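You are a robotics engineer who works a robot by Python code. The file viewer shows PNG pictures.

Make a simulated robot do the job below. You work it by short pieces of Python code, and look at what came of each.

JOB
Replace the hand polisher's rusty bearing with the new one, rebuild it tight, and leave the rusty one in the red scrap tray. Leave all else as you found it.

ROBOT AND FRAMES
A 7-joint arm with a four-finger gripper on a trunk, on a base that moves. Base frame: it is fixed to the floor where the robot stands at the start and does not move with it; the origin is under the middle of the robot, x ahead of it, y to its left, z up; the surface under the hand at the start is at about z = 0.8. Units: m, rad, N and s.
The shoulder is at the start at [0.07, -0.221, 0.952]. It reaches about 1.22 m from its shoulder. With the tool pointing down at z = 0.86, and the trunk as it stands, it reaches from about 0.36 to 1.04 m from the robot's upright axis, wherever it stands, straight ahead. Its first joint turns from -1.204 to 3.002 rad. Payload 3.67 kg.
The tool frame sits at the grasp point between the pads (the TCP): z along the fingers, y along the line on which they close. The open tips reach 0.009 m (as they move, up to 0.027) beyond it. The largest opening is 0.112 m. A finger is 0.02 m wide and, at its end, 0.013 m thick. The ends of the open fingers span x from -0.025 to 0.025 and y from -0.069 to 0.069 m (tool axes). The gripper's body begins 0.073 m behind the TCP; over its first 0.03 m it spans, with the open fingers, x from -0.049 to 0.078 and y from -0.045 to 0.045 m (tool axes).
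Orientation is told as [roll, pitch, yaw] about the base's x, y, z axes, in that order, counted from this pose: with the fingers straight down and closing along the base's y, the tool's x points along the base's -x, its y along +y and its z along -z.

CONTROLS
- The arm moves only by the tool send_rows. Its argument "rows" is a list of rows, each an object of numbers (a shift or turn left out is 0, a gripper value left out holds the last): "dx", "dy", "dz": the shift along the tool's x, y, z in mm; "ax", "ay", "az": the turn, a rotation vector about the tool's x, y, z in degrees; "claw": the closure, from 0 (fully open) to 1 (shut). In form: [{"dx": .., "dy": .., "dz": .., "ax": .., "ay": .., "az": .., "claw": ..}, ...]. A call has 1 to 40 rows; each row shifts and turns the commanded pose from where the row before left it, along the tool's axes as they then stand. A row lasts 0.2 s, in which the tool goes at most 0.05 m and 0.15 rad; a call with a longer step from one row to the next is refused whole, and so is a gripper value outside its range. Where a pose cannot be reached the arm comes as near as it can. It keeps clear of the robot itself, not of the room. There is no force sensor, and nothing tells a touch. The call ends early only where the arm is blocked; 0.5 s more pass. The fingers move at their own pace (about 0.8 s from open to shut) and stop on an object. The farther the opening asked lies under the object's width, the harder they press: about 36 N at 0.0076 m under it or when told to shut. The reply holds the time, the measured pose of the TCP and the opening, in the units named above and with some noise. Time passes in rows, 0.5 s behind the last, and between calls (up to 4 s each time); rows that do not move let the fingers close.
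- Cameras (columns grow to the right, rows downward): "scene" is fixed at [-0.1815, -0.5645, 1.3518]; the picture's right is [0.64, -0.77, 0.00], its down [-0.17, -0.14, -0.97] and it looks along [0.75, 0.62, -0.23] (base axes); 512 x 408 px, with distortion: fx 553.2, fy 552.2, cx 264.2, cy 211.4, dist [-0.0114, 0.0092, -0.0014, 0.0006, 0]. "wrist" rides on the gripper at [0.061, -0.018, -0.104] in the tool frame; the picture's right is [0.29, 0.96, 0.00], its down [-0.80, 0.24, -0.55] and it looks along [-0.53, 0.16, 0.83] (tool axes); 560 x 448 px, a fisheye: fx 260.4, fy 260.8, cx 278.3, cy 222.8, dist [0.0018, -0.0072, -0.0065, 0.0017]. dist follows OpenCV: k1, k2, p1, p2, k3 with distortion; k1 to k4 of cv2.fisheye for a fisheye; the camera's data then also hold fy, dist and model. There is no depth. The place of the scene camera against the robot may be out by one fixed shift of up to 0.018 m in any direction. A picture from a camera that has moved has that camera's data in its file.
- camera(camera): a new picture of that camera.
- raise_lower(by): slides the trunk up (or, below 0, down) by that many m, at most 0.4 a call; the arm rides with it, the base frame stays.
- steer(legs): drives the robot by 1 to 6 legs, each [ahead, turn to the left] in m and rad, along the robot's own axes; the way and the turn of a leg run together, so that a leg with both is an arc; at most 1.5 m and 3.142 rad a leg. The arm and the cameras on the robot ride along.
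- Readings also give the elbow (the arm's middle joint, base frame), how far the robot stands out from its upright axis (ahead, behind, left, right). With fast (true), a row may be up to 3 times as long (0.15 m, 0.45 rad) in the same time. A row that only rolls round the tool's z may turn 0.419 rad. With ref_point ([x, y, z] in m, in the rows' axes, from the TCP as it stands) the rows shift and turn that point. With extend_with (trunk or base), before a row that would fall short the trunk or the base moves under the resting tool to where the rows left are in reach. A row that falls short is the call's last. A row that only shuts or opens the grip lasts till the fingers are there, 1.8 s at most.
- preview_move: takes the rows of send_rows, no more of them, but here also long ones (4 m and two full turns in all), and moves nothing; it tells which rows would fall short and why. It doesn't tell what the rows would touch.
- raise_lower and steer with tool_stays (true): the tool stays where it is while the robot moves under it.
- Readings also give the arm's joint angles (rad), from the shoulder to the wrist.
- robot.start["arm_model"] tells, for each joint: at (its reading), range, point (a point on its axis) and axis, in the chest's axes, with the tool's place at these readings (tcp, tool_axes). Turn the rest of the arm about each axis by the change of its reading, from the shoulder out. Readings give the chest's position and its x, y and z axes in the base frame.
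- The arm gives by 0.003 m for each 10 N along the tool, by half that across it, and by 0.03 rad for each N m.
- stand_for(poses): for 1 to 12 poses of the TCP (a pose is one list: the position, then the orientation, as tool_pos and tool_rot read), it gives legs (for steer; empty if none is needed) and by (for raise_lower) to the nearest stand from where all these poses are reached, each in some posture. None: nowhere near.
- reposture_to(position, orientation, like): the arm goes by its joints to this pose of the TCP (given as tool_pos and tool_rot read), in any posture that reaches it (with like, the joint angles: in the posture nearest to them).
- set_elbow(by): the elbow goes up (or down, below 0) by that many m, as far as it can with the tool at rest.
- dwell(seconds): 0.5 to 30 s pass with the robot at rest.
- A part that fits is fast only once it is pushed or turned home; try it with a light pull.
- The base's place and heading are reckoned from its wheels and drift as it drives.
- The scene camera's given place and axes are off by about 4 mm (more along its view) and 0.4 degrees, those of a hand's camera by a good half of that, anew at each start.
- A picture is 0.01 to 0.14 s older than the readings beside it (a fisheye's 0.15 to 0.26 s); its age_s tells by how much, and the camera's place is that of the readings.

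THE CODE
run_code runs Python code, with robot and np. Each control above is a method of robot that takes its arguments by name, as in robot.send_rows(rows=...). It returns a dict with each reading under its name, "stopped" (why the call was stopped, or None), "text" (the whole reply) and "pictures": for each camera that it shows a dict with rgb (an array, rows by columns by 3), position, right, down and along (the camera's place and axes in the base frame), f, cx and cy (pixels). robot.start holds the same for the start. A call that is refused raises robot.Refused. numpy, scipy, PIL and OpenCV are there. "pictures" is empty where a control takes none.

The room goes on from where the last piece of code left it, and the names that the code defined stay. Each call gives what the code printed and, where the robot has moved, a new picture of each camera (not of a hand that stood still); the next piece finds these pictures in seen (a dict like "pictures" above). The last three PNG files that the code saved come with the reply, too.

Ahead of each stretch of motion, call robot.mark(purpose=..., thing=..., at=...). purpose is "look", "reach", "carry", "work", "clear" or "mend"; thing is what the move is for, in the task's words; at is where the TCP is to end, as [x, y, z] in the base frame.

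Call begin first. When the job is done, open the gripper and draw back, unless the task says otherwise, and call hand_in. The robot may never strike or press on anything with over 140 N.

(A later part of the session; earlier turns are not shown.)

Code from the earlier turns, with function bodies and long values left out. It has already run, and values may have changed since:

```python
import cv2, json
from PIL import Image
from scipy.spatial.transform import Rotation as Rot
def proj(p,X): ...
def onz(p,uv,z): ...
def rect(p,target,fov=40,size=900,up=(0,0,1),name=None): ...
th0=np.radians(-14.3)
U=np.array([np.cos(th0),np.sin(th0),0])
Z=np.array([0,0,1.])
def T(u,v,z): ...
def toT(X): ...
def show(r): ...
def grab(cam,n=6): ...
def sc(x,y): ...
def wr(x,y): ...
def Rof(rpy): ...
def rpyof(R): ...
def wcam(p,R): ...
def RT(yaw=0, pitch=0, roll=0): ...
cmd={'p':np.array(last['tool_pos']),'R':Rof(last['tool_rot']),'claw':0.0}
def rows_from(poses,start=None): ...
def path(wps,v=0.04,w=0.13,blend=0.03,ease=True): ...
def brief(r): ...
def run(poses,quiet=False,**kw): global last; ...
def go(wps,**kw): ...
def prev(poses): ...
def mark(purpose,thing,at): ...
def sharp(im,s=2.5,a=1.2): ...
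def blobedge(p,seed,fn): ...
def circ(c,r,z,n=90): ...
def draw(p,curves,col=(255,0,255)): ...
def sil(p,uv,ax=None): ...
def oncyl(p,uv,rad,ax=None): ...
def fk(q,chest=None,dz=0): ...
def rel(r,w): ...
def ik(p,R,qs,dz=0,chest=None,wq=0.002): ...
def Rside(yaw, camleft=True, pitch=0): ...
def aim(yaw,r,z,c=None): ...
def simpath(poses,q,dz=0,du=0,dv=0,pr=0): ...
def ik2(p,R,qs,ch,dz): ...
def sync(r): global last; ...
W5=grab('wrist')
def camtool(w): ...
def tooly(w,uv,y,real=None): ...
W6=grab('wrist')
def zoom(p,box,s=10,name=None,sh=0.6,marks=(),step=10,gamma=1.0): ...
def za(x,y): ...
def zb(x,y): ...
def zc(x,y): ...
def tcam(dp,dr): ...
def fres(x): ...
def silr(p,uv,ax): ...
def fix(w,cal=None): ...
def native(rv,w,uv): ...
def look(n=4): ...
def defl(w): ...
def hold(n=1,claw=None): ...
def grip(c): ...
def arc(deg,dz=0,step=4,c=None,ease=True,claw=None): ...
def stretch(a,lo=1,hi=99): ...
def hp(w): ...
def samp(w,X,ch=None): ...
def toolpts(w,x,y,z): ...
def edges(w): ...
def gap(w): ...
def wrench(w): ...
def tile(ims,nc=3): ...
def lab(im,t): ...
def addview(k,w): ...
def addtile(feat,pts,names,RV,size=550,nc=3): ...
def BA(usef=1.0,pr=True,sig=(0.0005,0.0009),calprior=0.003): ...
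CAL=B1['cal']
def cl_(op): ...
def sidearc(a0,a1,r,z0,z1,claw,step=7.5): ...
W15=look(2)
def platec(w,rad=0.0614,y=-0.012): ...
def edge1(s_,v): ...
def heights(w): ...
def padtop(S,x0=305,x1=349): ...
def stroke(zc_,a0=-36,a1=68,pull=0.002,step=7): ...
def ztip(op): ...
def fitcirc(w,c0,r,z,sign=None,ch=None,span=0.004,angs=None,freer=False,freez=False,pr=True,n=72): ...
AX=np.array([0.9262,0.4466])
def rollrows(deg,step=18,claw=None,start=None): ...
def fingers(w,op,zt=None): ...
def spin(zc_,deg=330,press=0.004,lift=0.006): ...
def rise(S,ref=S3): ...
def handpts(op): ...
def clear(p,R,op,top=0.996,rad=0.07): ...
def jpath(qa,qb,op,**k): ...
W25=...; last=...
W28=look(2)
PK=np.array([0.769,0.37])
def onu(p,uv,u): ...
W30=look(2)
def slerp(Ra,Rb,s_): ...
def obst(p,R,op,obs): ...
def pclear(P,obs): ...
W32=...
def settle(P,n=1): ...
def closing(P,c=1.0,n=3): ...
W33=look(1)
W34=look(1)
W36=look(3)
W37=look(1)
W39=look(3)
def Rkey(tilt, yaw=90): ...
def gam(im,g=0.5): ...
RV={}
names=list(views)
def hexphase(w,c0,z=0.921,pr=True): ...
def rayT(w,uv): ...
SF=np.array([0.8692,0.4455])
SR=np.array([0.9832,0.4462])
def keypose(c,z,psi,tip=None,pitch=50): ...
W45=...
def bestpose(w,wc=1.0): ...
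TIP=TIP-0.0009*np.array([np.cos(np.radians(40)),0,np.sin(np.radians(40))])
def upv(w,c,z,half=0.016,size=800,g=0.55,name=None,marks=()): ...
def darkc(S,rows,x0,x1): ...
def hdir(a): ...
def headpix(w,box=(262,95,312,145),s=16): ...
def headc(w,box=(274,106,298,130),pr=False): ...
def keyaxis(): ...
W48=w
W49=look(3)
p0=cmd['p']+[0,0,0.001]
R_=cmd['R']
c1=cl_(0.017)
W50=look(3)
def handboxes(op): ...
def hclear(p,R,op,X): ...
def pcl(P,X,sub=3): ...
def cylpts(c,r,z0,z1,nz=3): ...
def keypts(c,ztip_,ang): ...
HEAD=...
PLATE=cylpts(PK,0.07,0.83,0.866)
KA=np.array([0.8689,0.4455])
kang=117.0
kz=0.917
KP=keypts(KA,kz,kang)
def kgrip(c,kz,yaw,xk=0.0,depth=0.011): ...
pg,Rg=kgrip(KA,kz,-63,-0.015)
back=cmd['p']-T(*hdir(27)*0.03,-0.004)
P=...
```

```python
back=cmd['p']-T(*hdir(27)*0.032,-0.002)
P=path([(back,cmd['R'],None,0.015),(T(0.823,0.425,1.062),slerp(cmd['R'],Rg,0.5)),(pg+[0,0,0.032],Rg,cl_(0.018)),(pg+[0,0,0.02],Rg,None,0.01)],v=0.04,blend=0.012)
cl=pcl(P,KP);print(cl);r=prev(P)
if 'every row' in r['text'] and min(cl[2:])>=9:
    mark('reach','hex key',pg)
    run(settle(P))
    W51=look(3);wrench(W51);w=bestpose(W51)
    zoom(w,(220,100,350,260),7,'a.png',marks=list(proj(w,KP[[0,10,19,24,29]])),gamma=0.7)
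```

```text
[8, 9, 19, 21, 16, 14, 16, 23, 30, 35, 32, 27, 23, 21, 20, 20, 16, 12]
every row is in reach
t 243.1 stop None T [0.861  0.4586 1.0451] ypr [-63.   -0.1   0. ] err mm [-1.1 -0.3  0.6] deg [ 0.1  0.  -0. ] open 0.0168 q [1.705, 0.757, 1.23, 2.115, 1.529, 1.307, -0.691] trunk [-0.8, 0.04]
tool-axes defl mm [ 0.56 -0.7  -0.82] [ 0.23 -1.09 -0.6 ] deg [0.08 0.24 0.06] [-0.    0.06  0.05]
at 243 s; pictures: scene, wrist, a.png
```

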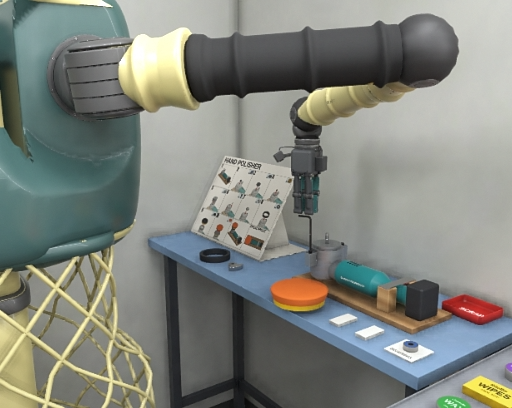

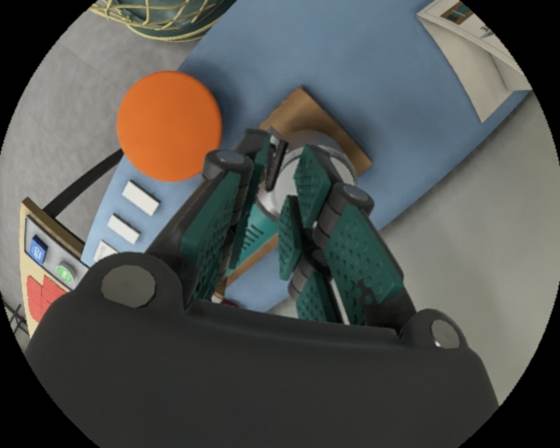

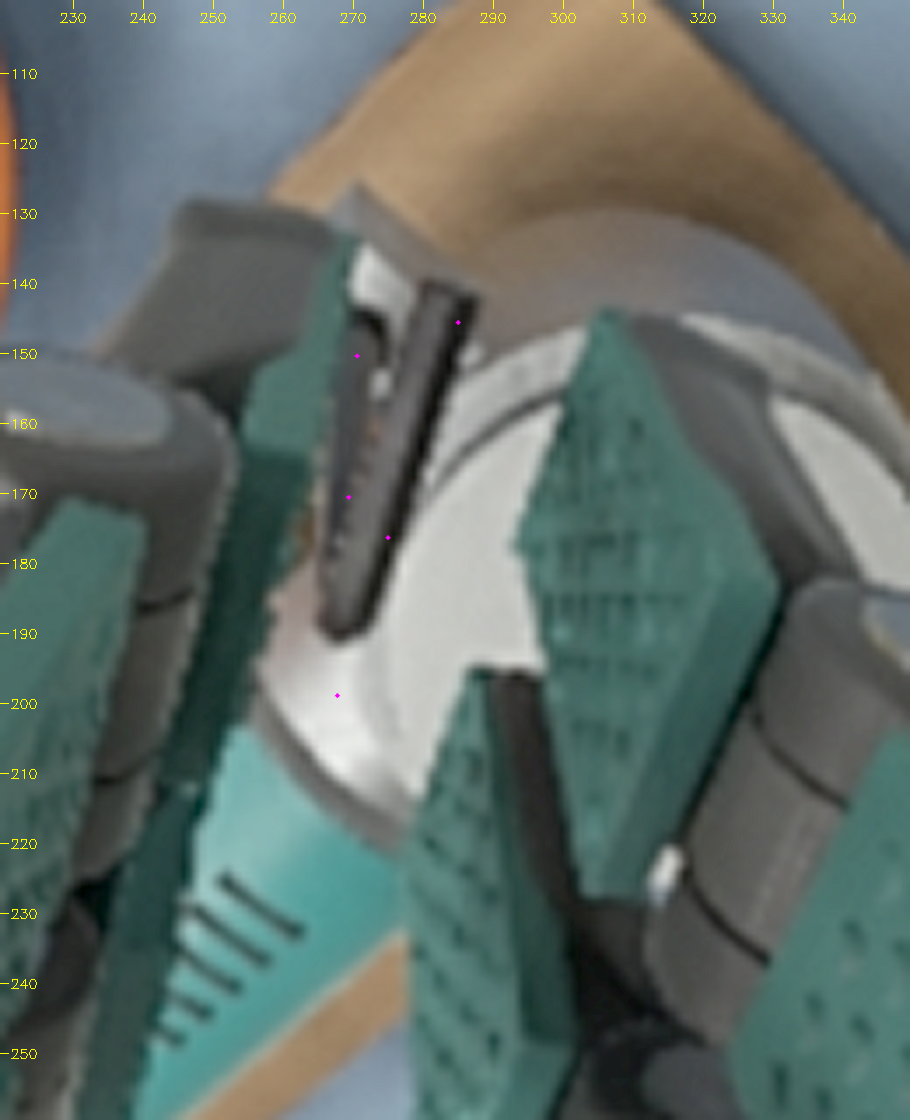

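```python
S51=grab('scene',4)
zoom(S51,(288,195,330,260),16,'a.png',gamma=0.8)
print(darkc(S51,range(220,254,2),306,315))
print(toT(onz(w,(283.6,141),1.010)),toT(onz(w,(271.3,149.5),0.921)),KA+0.034*hdir(117))
print(toT(onz(w,(271.3,180),1.010)))
```

```text
[310.09 310.08 310.08 310.08 310.1  310.06 310.02 310.19 310.03 310.04 310.03 309.97 310.23 309.92 310.71 310.56 310.14]
[0.8512 0.4771 1.01  ] [0.8681 0.4475 0.921 ] [0.8535 0.4758]
[0.8622 0.4559 1.01  ]
at 243 s; pictures: a.png
```

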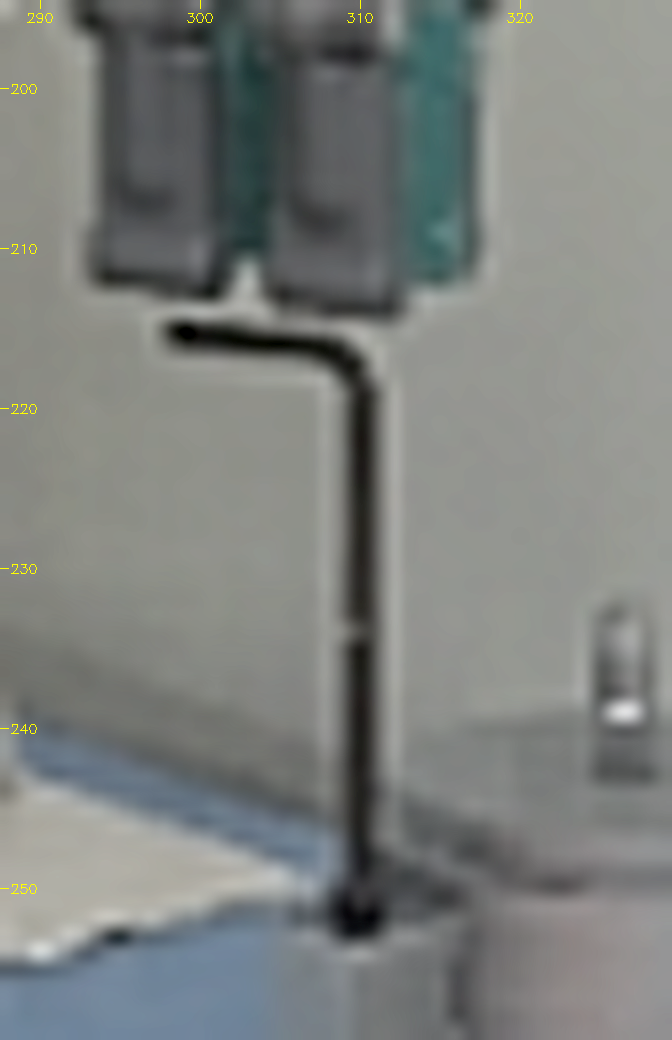

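```python
def sheet(views,X,half,name,size=400,nc=4,g=0.8,marks=()):
    global RV,names
    RV={};ims=[];names=list(views)
    for k,w in views.items():
        w=fix(w);addview(k,w);d=np.linalg.norm(X-w['position']);dirn=(X-w['position'])/d
        RV[k]=rect(w,X,np.degrees(2*np.arctan(half/d)),size,up=(Z if abs(dirn[2])<0.8 else U));RV[k]['cal']=dict(CAL)
        im=gam(sharp(RV[k]['rgb'],size/110,0.7),g)
        for m in marks:
            u=proj(RV[k],m);cv2.circle(im,(int(round(u[0])),int(round(u[1]))),2,(255,0,255),-1)
        ims.append(lab(im,k))
    Image.fromarray(tile(ims,nc)).save(name)
    return RV,names
vs={'W32':W32,'W33':W33,'W34':W34,'W36':W36,'W37':W37,'W39':W39,'W45':W45,'W48':W48,'W50':W50,'W51':W51,'W28':W28,'W30':W30}
SA=sheet(vs,T(0.865,0.446,0.916),0.018,'a.png')
vs={'W32':W32,'W33':W33,'W36':W36,'W37':W37,'W39':W39,'W45':W45,'W48':W48,'W51':W51,'W5':W5,'W15':W15,'W25':W25,'W6':W6}
SB=sheet(vs,T(0.856,0.505,0.835),0.02,'b.png')
```

```text
at 243 s; pictures: a.png, b.png
```

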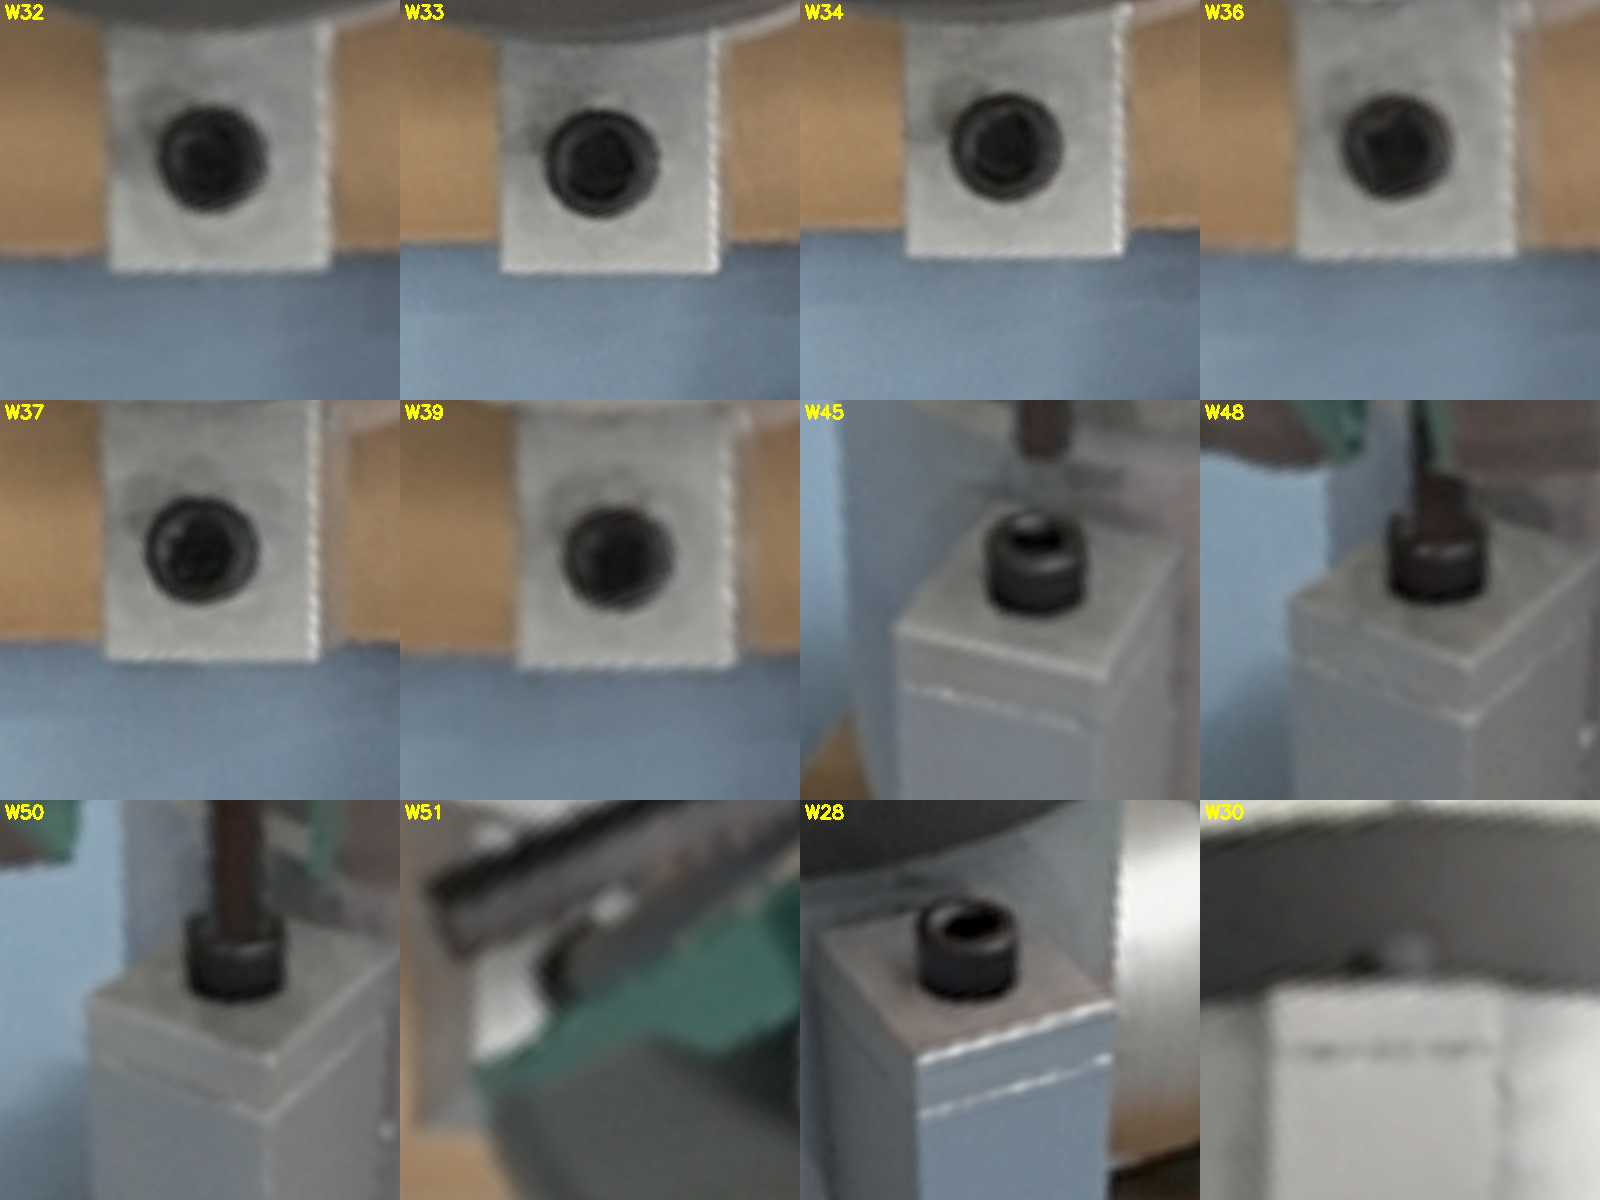

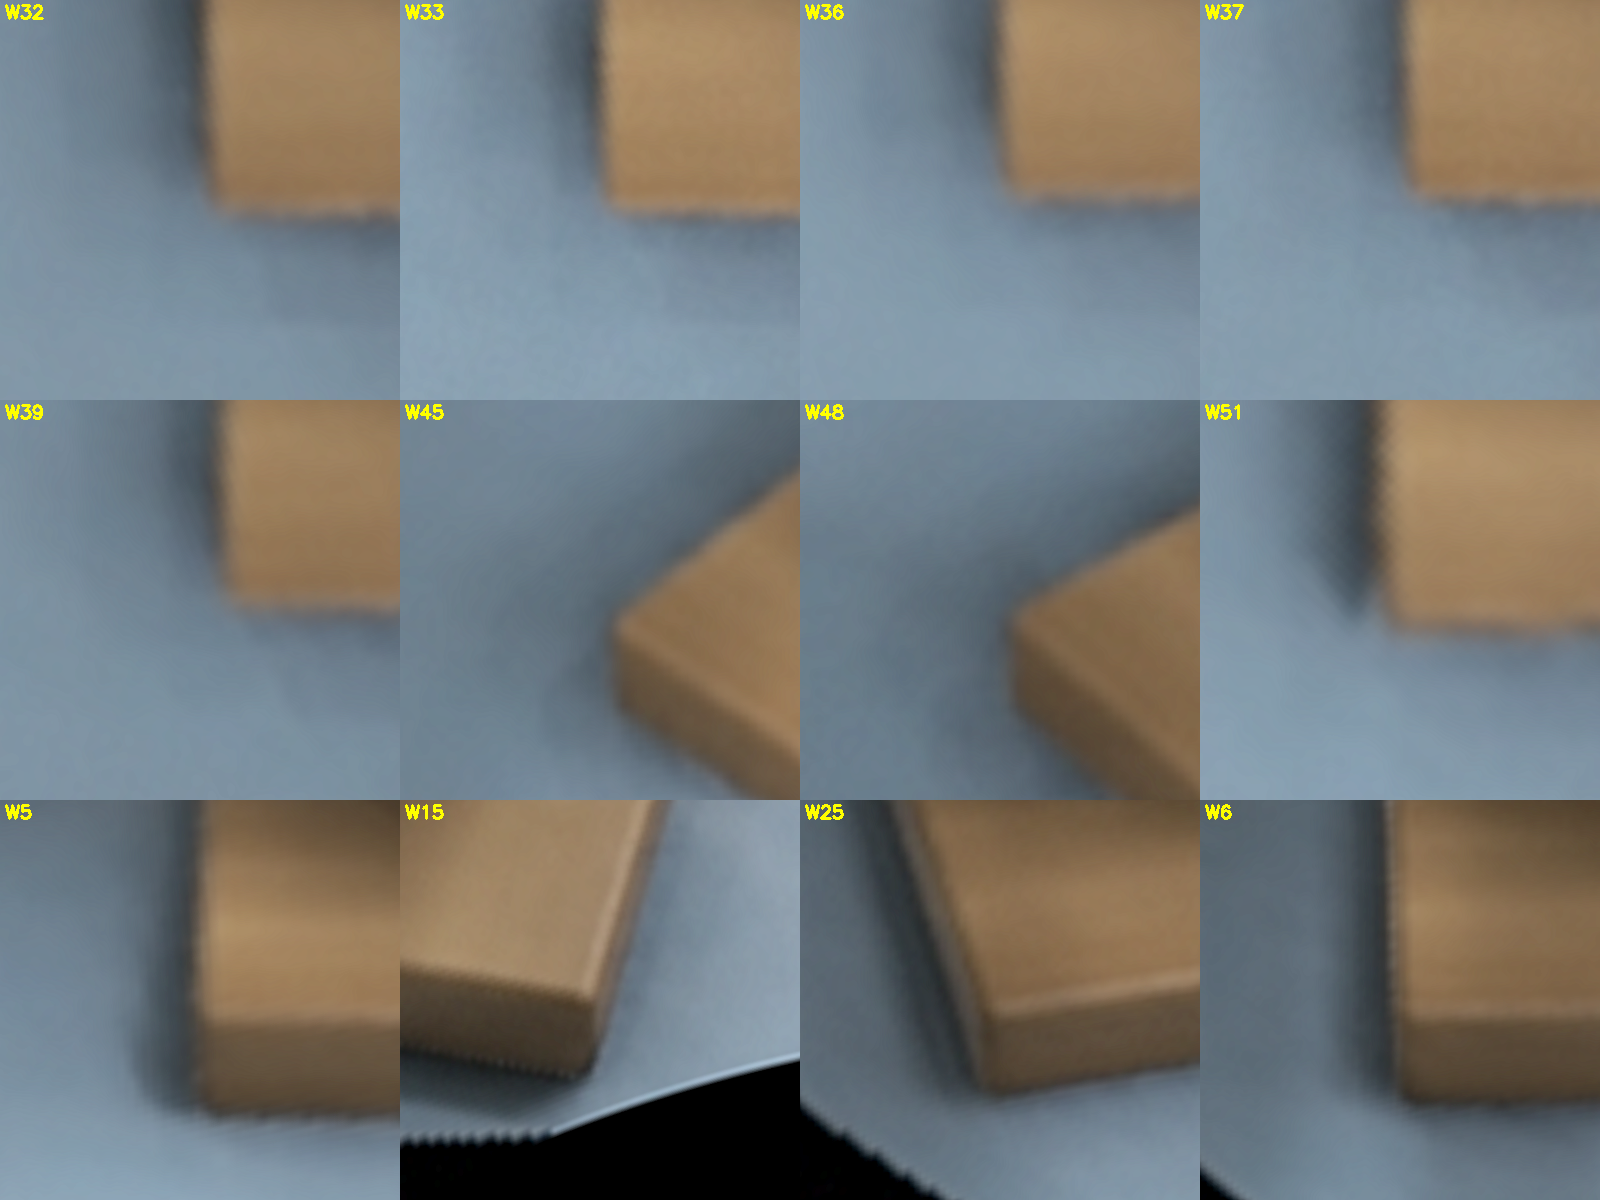

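```python
def addS(S,feat,pts): addtile(feat,pts,S[1],S[0],400,4)
addS(SA,'lugTL',[(108,272),(501,273),(905,257),(1298,257),(105,660),(517,666),(894,629),(1288,603),(88,1000),(474,1070),(916,1060),(1270,990)])
addS(SA,'lugTR',[(331,270),(721,272),(1126,256),(1519,257),(322,660),(739,665),(1104,675),(1468,667),(272,1063),(1115,1002),(1500,986)])
addS(SA,'scrF',[(213,158),(602,162),(1006,146),(1396,146),(201,550),(618,557),(1036,540),(968,926)])
addS(SB,'brd',[(213,215),(609,216),(1009,200),(1412,200),(227,606),(612,630),(1010,622),(1386,630),(200,1022),(598,1003),(990,1017),(1398,1020)])
B2=BA(1.0,sig=(0.0007,0.001))
```

```text
cost 73.3 n 353 cal [-4.11  2.24  3.34 -8.41 -5.83 -2.85] sd [0.3  0.22 0.65 1.49 1.95 1.17]
fingers [25.   5.3  7.1 24.1 44.2  0.3 24.7  5.5  2. ]
axis [0.9267 0.4456] {'pad': np.float64(0.0692), 'plate': np.float64(0.0615), 'ring': np.float64(0.0468)}
brd [0.8563 0.5049 0.833 ]
lugBL [0.8593 0.4552 0.8813]
lugBR [0.8596 0.4354 0.881 ]
lugTL [0.8599 0.4553 0.9152]
lugTR [0.86   0.4354 0.9155]
scrF [0.8698 0.4455 0.9213]
rms px 0.27 worst [(('W13', 'lugTL'), array([ 1.5, -0.1])), (('W51', 'brd'), array([0.7, 0.4])), (('W13', 'lugTR'), array([-0.6, -0. ]))]
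at 243 s; pictures: none, as the robot has not moved
```

```python
CAL=B2['cal'];AX=B2['ax'].copy();SF=np.array([0.8697,0.4455]);SR=2*AX-SF;KA=SF.copy();print(SR)
pg,Rg=kgrip(KA,kz,-63,-0.015);pg=pg+Rg[:,0]*0.0008
mark('reach','hex key',pg)
run(closing(path([(pg,Rg)],v=0.01),n=4))
W52=look(2);wrench(W52)
mark('work','front screw',pg)
run([(cmd['p']-[0,0,0.0008],cmd['R'],1.0)],quiet=True)
run(settle(arc(25,step=3.2,c=KA)))
W53=look(2);wrench(W53);S53=grab('scene',2)
Image.fromarray(np.hstack([zoom(W52,(220,100,350,260),6,gamma=0.7),zoom(W53,(220,100,350,260),6,gamma=0.7)])).save('a.png')
zoom(S53,(288,195,330,260),14,'b.png',gamma=0.8);
```

```text
[0.9837 0.4456]
t 245.3 stop None T [0.8618 0.4582 1.0254] ypr [-63.   -0.2   0.1] err mm [-0.7 -1.4  0.9] deg [ 0.2 -0.  -0. ] open 0.0053 q [1.684, 0.752, 1.213, 2.107, 1.499, 1.285, -0.689] trunk [-0.8, 0.04]
tool-axes defl mm [-0.35  0.13 -0.99] [-0.94 -1.26 -0.9 ] deg [-0.01  0.29 -0.03] [-0.11  0.17  0.05]
t 248.0 stop None T [0.8558 0.4552 1.0256] ypr [-38.2   0.1   0.3] err mm [-1.5 -0.   1.9] deg [ 0.2 -0.3 -0.2] open 0.0053 q [1.693, 0.761, 1.199, 2.122, 1.492, 1.278, -1.115] trunk [-0.8, 0.04]
tool-axes defl mm [-0.5   0.19 -1.79] [ 1.12 -0.94 -1.9 ] deg [-0.08 -0.06  0.08] [-0.34 -0.06  0.18]
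at 248 s; pictures: scene, wrist, a.png, b.png
```

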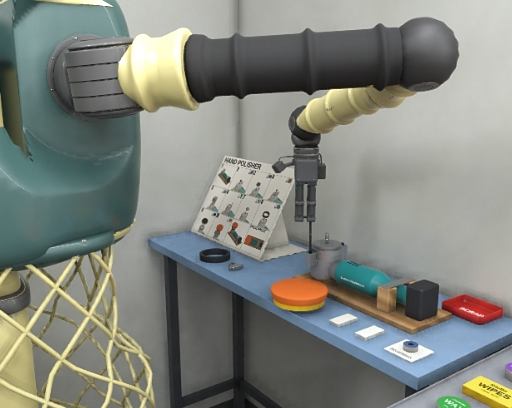

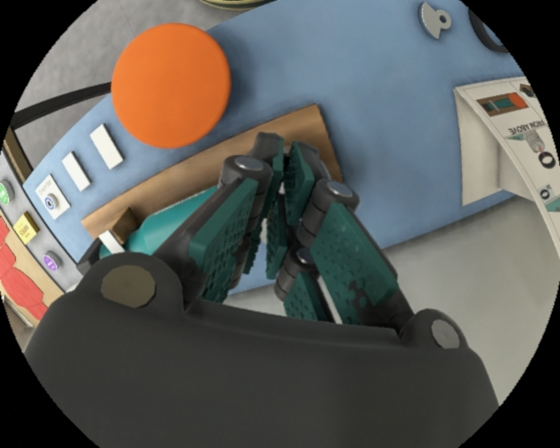

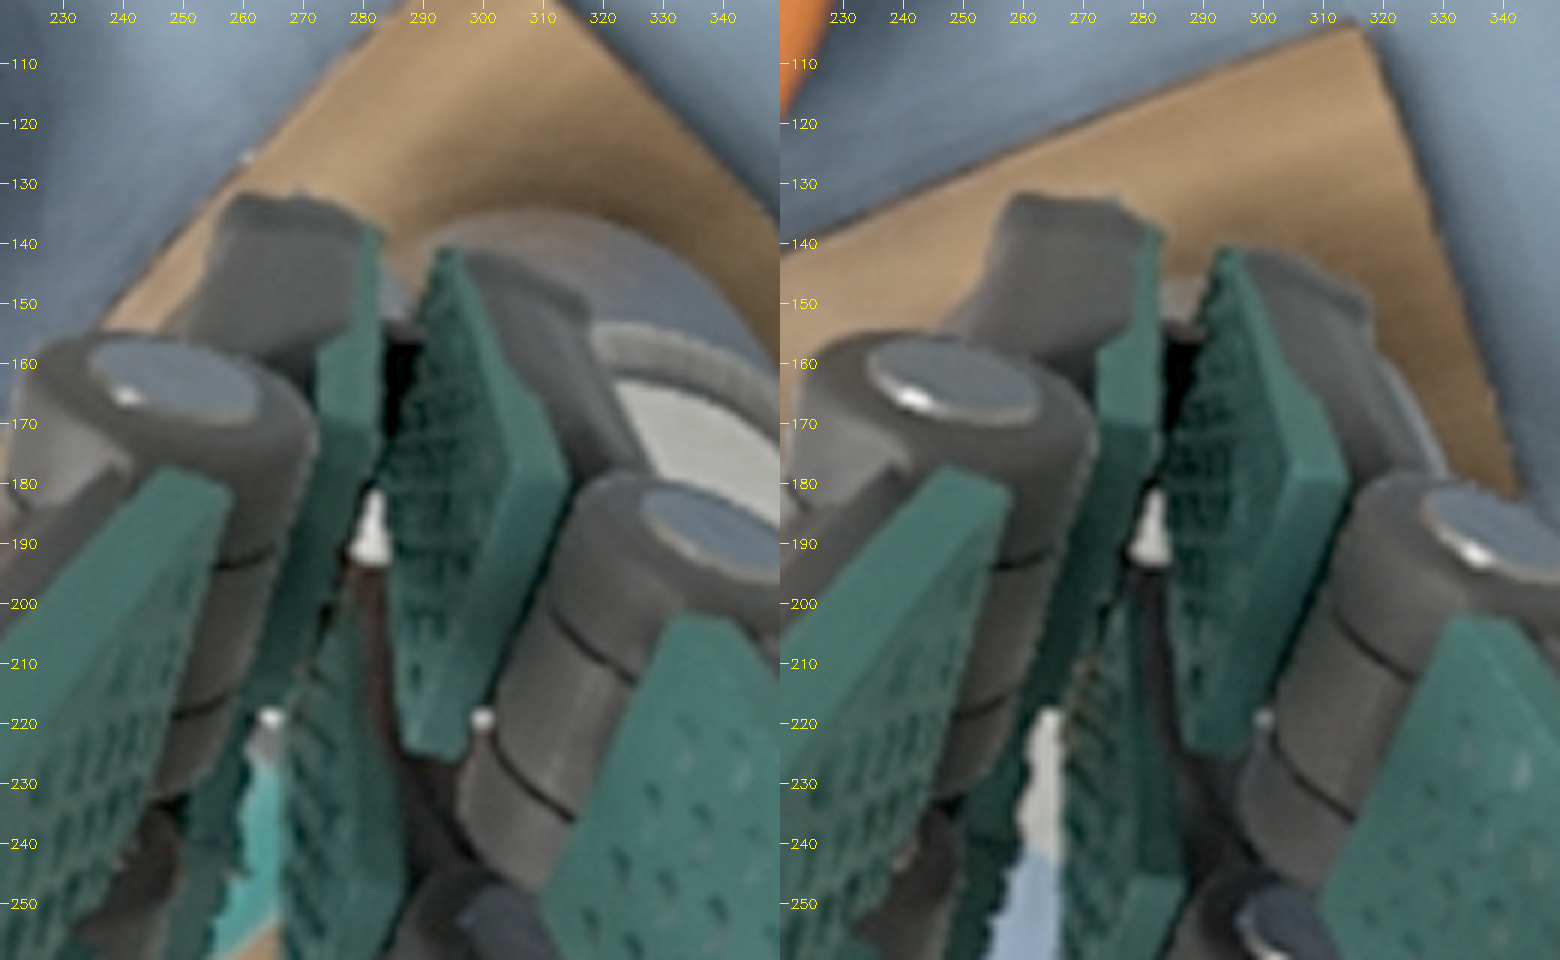

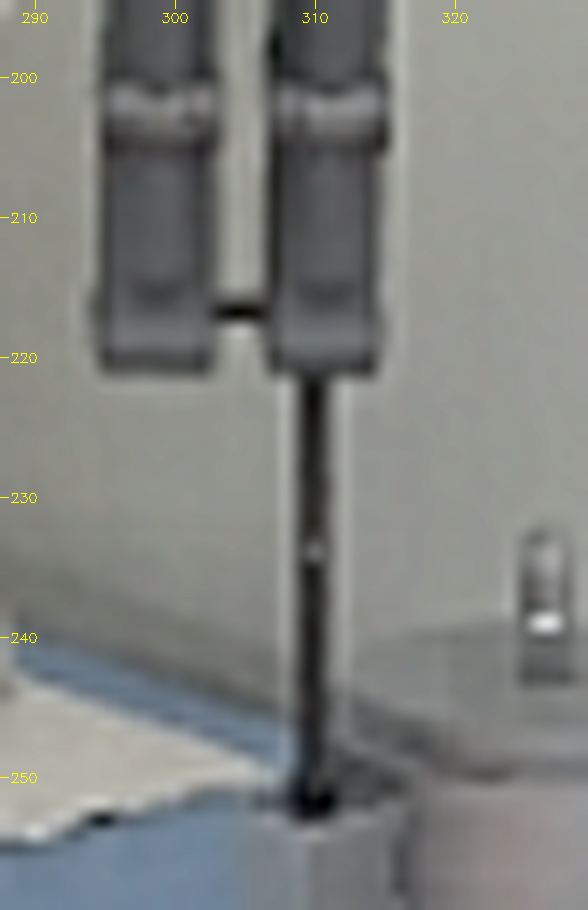

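```python
def keyrise(S,x=310,y=234):
    g=S['rgb'].astype(float).mean(2)[y-6:y+4,x-0:x+1].mean(1);b=np.minimum(g[0],g[-1]);d=np.clip(g-np.median(g)-3,0,None)
    return round(float((d*np.arange(y-6,y+4)).sum()/max(d.sum(),1e-6)),2)
def headtop(S,x=310):
    return S['rgb'].astype(float).mean(2)[246:255,x-1:x+2].mean(1).round()
print(keyrise(S51),keyrise(S53),headtop(S51))
ck=cl_(0.016)
def kstroke(c,kz,yaw0,deg,depth=0.010,lift=0.018,step=18,xk=0.0):
    """let go, wind back to yaw0, grip the short leg, turn by deg"""
    p,R=cmd['p'],cmd['R'];pg,Rg=kgrip(c,kz,yaw0,xk,depth);up=pg+[0,0,lift]
    P=[(p,R,ck),(p,R,ck),((p+up)/2,R,ck),(up,R,ck)];P+=rollrows(-deg,step=23,start=(up,R),claw=ck)
    assert np.abs(P[-1][1]-Rg).max()<1e-3
    P+=[(up*0.35+pg*0.65,Rg,ck),(pg,Rg,ck),(pg,Rg,1.0),(pg,Rg,1.0),(pg,Rg,1.0)]
    P+=rollrows(deg,step=step,start=(pg,Rg),claw=1.0)
    return P
run(arc(95,step=8,c=KA));turned=120
mark('work','front screw',kgrip(KA,kz,0)[0])
P=kstroke(KA,kz+0.0003,-123,180);print(len(P));run(P);turned+=180
W54=look(1);wrench(W54);S54=grab('scene',4);print(keyrise(S54),headtop(S54))
zoom(S54,(288,195,330,260),14,'b.png',gamma=0.8);
```

```text
233.84 233.73 [ 54.  58.  51.  51.  47.  32.  24.  54. 114.]
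t 251.0 stop None T [0.8614 0.4308 1.0257] ypr [57.2  0.2  0.1] err mm [ 0.3 -1.4  2. ] deg [ 0.3 -0.   0.2] open 0.0053 q [1.735, 0.792, 1.152, 2.121, 1.511, 1.251, -2.822] trunk [-0.8, 0.04]
29
t 258.0 stop None T [0.8697 0.445  1.0262] ypr [57.2  0.1  0.1] err mm [ 0.  -0.5  0.4] deg [0.2 0.  0.2] open 0.0047 q [1.747, 0.754, 1.136, 2.094, 1.527, 1.236, -2.815] trunk [-0.8, 0.04]
tool-axes defl mm [-0.67 -0.19 -0.99] [ 0.39 -0.29 -0.4 ] deg [ 0.13  0.06 -0.27] [-0.11 -0.11 -0.16]
0.0 [ 47.  50.  49.  45.  26.  22.  29.  62. 111.]
at 258 s; pictures: scene, wrist, b.png
```

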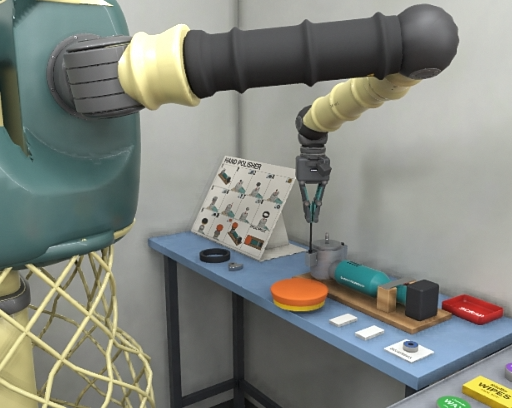

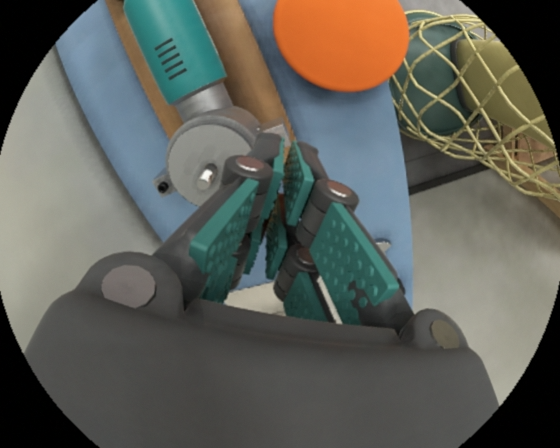

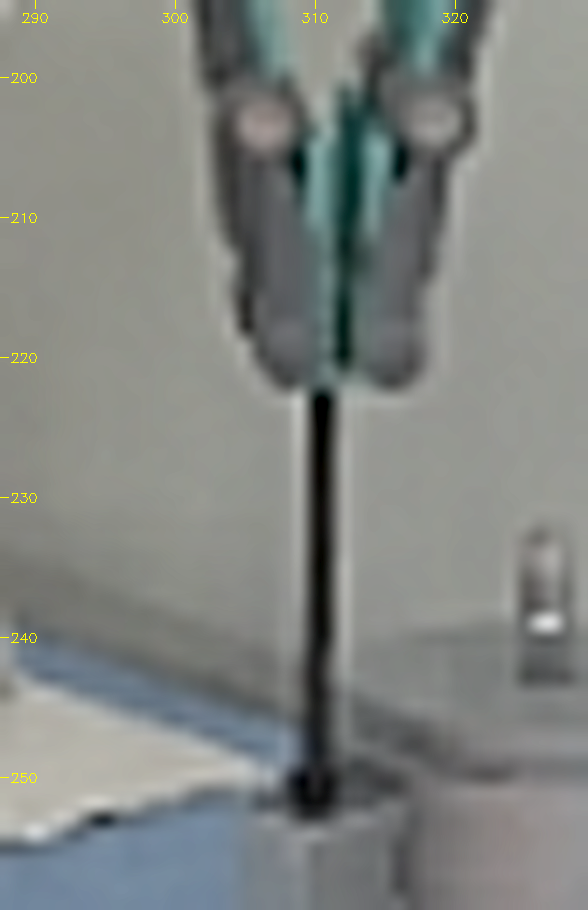

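```python
def headprof(S,x=310,y0=243,y1=255):
    return S['rgb'].astype(float).mean(2)[y0:y1,[x-2,x+1]].mean(1).round()
print(0,headprof(S51));print(turned,headprof(S54));SS=[S51,S54]
for i in range(4):
    run(kstroke(KA,kz+turned/360*0.001,-123,180));turned+=180
    S=grab('scene',4);SS.append(S);print(turned,headprof(S),keyrise(S))
    if last['opening']<0.003 or last['opening']>0.008: break
Image.fromarray(np.hstack([zoom(S,(302,218,320,258),14,gamma=0.7) for S in SS])).save('a.png')
```

```text
0 [ 82.  77.  74.  76.  86.  78.  76.  67.  47.  42.  78. 111.]
300 [ 82.  75.  72.  69.  80.  79.  74.  47.  38.  48.  81. 108.]
t 265.3 stop None T [0.8699 0.4462 1.0262] ypr [56.9  0.2  0.2] err mm [ 0.2  0.7 -0.1] deg [ 0.3  0.1 -0.1] open 0.0053 q [1.754, 0.754, 1.126, 2.094, 1.531, 1.223, -2.813] trunk [-0.8, 0.04]
480 [ 72.  76.  73.  72.  81.  79.  68.  48.  38.  50.  81. 108.] 228.85
t 272.4 stop None T [0.87   0.4469 1.0286] ypr [57.4 -0.1  0.1] err mm [0.3 1.4 1.8] deg [-0.   0.2  0.4] open 0.0053 q [1.772, 0.744, 1.105, 2.091, 1.539, 1.213, -2.822] trunk [-0.8, 0.04]
660 [ 84.  76.  73.  72.  81.  80.  69.  53.  42.  51.  82. 108.] 230.1
t 279.5 stop None T [0.8692 0.4451 1.0278] ypr [57.1 -0.   0.1] err mm [-0.5 -0.4  0.5] deg [0.  0.  0.1] open 0.0053 q [1.806, 0.737, 1.072, 2.098, 1.553, 1.19, -2.815] trunk [-0.8, 0.04]
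840 [ 69.  70.  72.  70.  79.  76.  63.  55.  44.  54.  78. 108.] 229.04
t 286.6 stop None T [0.87   0.4441 1.0287] ypr [56.8  0.1  0.2] err mm [ 0.3 -1.4  0.9] deg [ 0.1  0.1 -0.2] open 0.0053 q [1.827, 0.73, 1.049, 2.096, 1.567, 1.173, -2.813] trunk [-0.8, 0.04]
1020 [ 84.  77.  74.  72.  85.  83.  62.  53.  49.  51.  77. 108.] 0.0
at 287 s; pictures: scene, wrist, a.png
```

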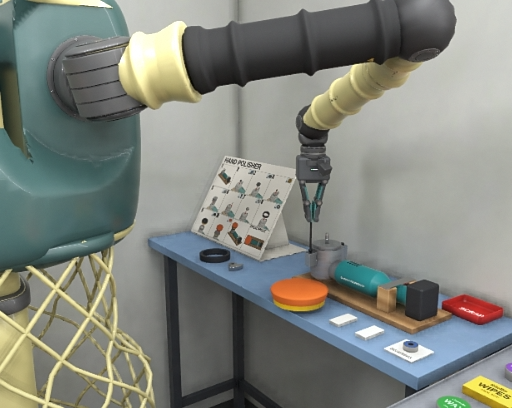

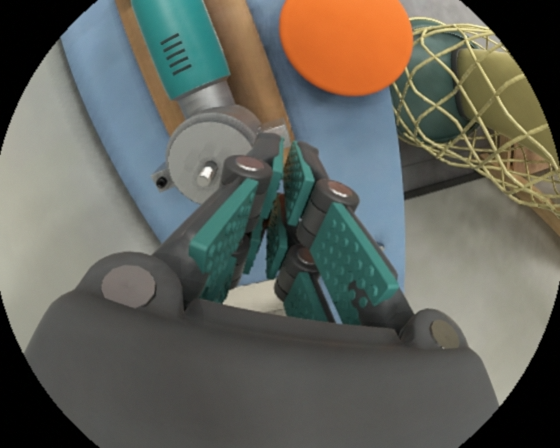

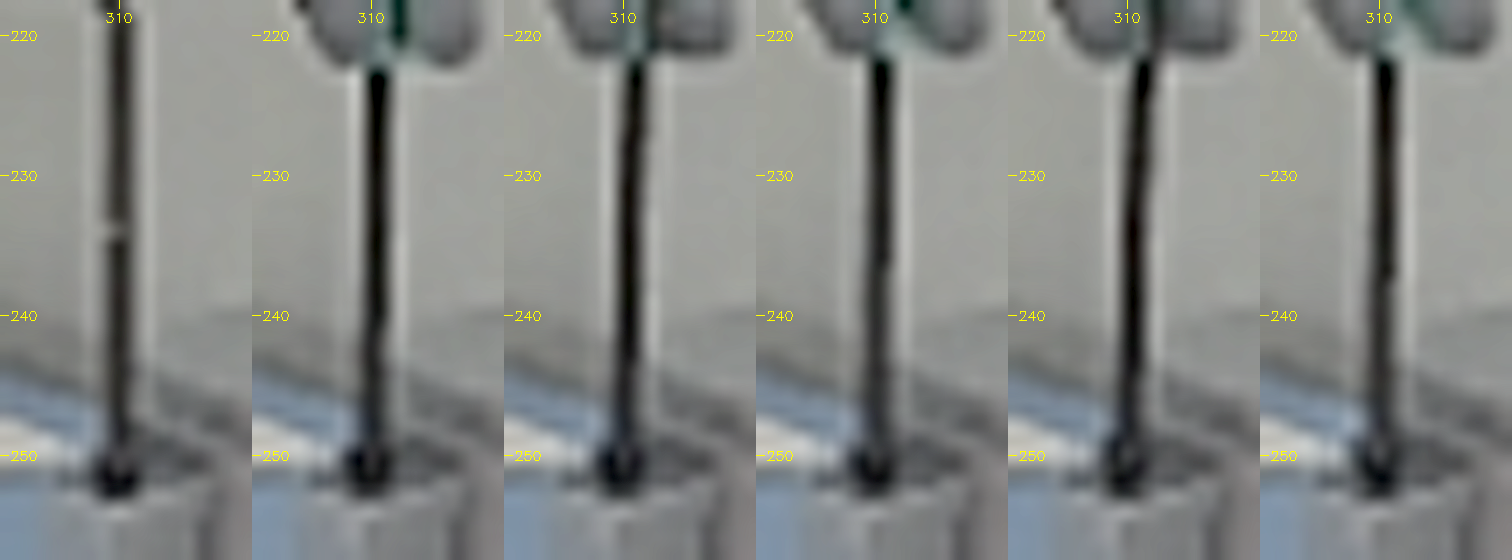

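```python
def kcycle(c,kz,yaw0,deg,depth=0.010,lift=0.018,step=18,xk=0.0,rew=None,upz=None):
    """from the raised pose: wind back, grip, turn, let go, rise"""
    pg,Rg=kgrip(c,kz,yaw0,xk,depth);up=pg+[0,0,lift]
    P=rollrows(-deg if rew is None else rew,step=23,start=(cmd['p'],cmd['R']),claw=ck) if rew!=0 else []
    if P: assert np.abs(P[-1][1]-Rg).max()<1e-3
    P+=[(up*0.35+pg*0.65,Rg,ck),(pg,Rg,ck),(pg,Rg,1.0),(pg,Rg,1.0),(pg,Rg,1.0)]
    P+=rollrows(deg,step=step,start=(pg,Rg),claw=1.0);R=P[-1][1]
    if upz is not None: up=np.r_[up[:2],upz]
    return P+[(pg,R,ck),(pg,R,ck),((pg+up)/2,R,ck),(up,R,ck),(up,R,ck)]
UPZ=1.047
p,R=cmd['p'],cmd['R'];up=np.r_[p[:2],UPZ]
run([(p,R,ck),(p,R,ck),((p+up)/2,R,ck),(up,R,ck),(up,R,ck)])
KW=[(turned,look(3),grab('scene',3))]
for i in range(2):
    run(kcycle(KA,kz+turned/360*0.001,-123,180,upz=UPZ));turned+=180
    KW.append((turned,look(3),grab('scene',3)))
Image.fromarray(np.hstack([lab(zoom(w,(245,110,310,240),8,gamma=0.7),str(t)) for t,w,S in KW])).save('a.png')
Image.fromarray(np.hstack([lab(zoom(S,(298,205,322,258),16,gamma=0.7),str(t)) for t,w,S in KW])).save('b.png')
```

```text
t 288.0 stop None T [0.8698 0.4466 1.0482] ypr [57.  -0.1  0.3] err mm [0.1 1.1 1.2] deg [ 0.1  0.3 -0. ] open 0.0159 q [1.852, 0.733, 1.059, 2.1, 1.6, 1.19, -2.824] trunk [-0.8, 0.04]
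t 294.8 stop None T [0.8705 0.4437 1.0475] ypr [57.  -0.2  0.2] err mm [ 0.8 -1.8  0.5] deg [-0.1  0.2  0. ] open 0.0159 q [1.871, 0.726, 1.037, 2.101, 1.606, 1.178, -2.827] trunk [-0.8, 0.04]
t 301.8 stop None T [0.8704 0.4431 1.0474] ypr [56.8  0.   0.2] err mm [ 0.7 -2.4  0.4] deg [ 0.1  0.1 -0.2] open 0.0159 q [1.888, 0.721, 1.012, 2.105, 1.611, 1.155, -2.822] trunk [-0.8, 0.04]
at 302 s; pictures: scene, wrist, a.png, b.png
```

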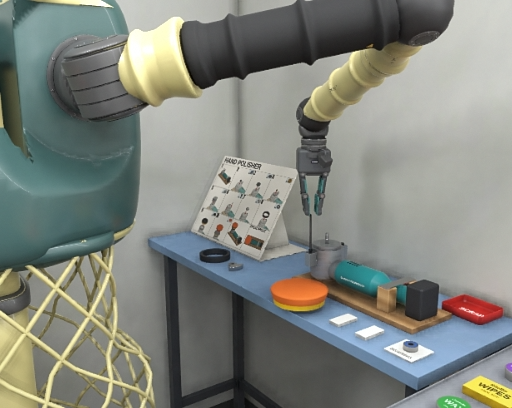

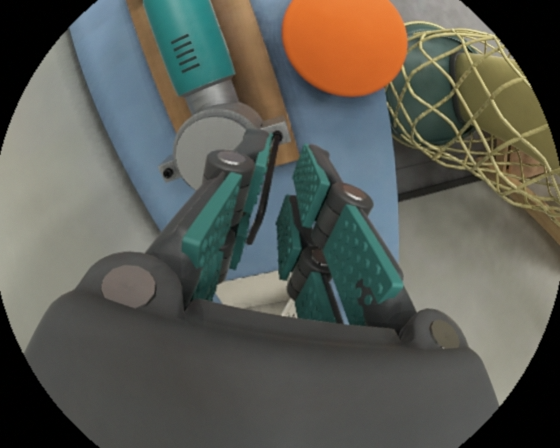

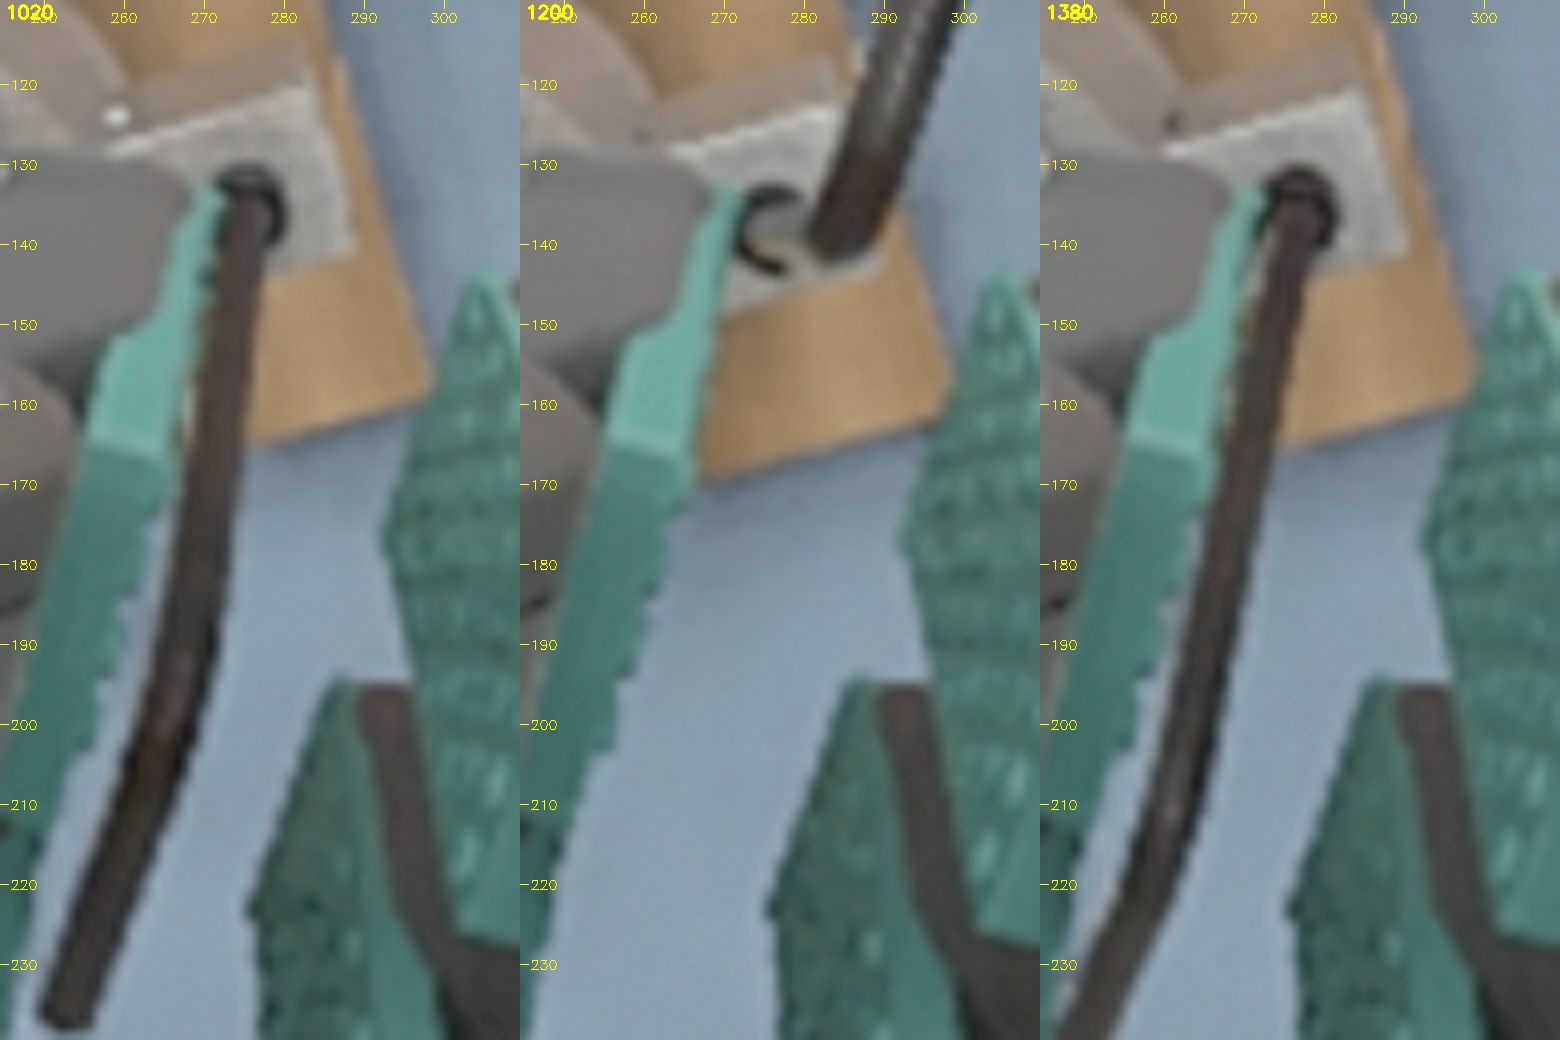

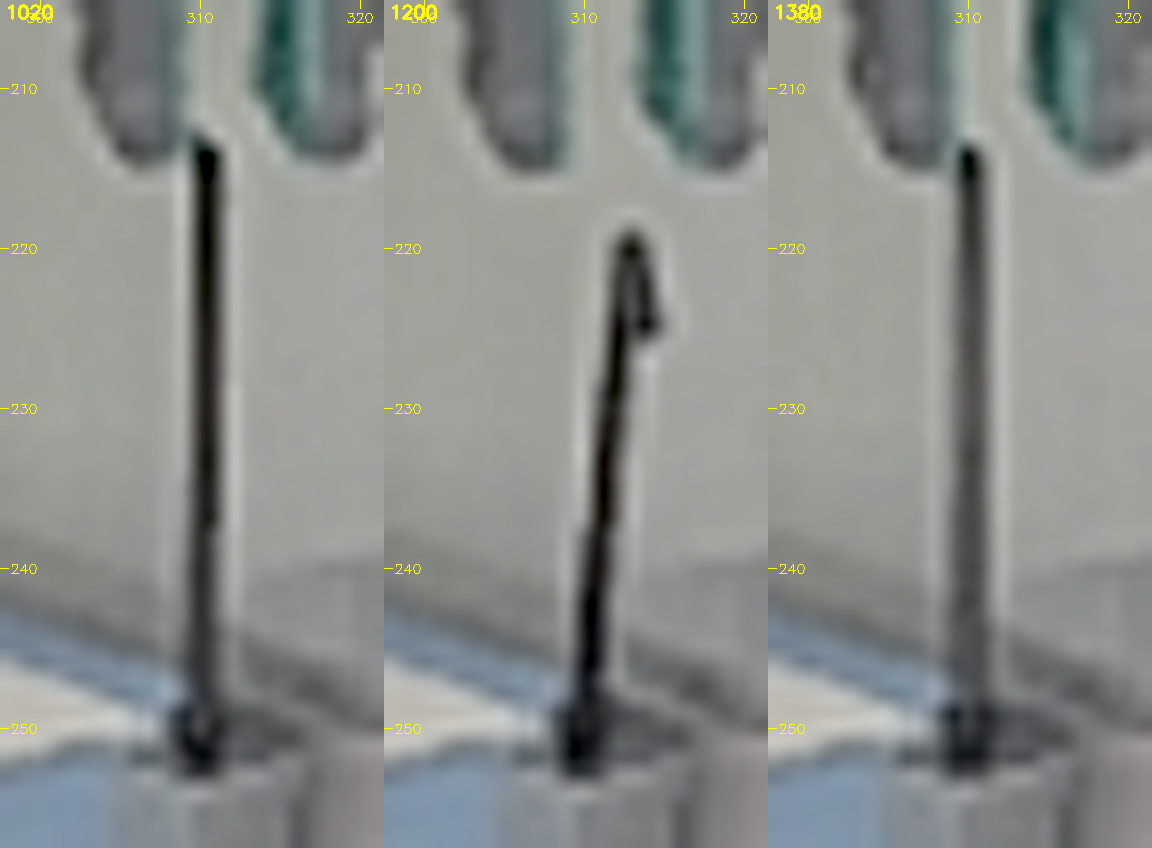

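```python
def keyline(n=40,rb=0.0085,L=0.093,Ls=0.034):
    a=[[0,0,z] for z in np.linspace(0,L-rb,n)]+[[rb-rb*np.cos(t),0,L-rb+rb*np.sin(t)] for t in np.linspace(0,np.pi/2,8)[1:]]+[[x,0,L] for x in np.linspace(rb,Ls,14)[1:]]
    return np.array(a)
def keyworld(tip,ang,lean=0,side=0):
    R=Rot.from_rotvec([0,0,th0+np.radians(ang)]).as_matrix()@Rot.from_rotvec([np.radians(side),np.radians(lean),0]).as_matrix()
    return T(*tip)+keyline()@R.T
w=bestpose(KW[-1][1]);S=KW[-1][2]
ims=[zoom(w,(230,115,300,265),7,gamma=0.7,marks=proj(w,keyworld((*KA,0.920),57,ln)[::3])) for ln in(3,5,7)]
Image.fromarray(np.hstack(ims)).save('a.png')
w0=KW[0][1];w0=dict(w0);Image.fromarray(np.hstack([zoom(w0,(230,115,300,265),7,gamma=0.7,marks=proj(w0,keyworld((*KA,0.920),57,ln)[::3])) for ln in(0,1.5)])).save('b.png')
```

```text
at 302 s; pictures: a.png, b.png
```

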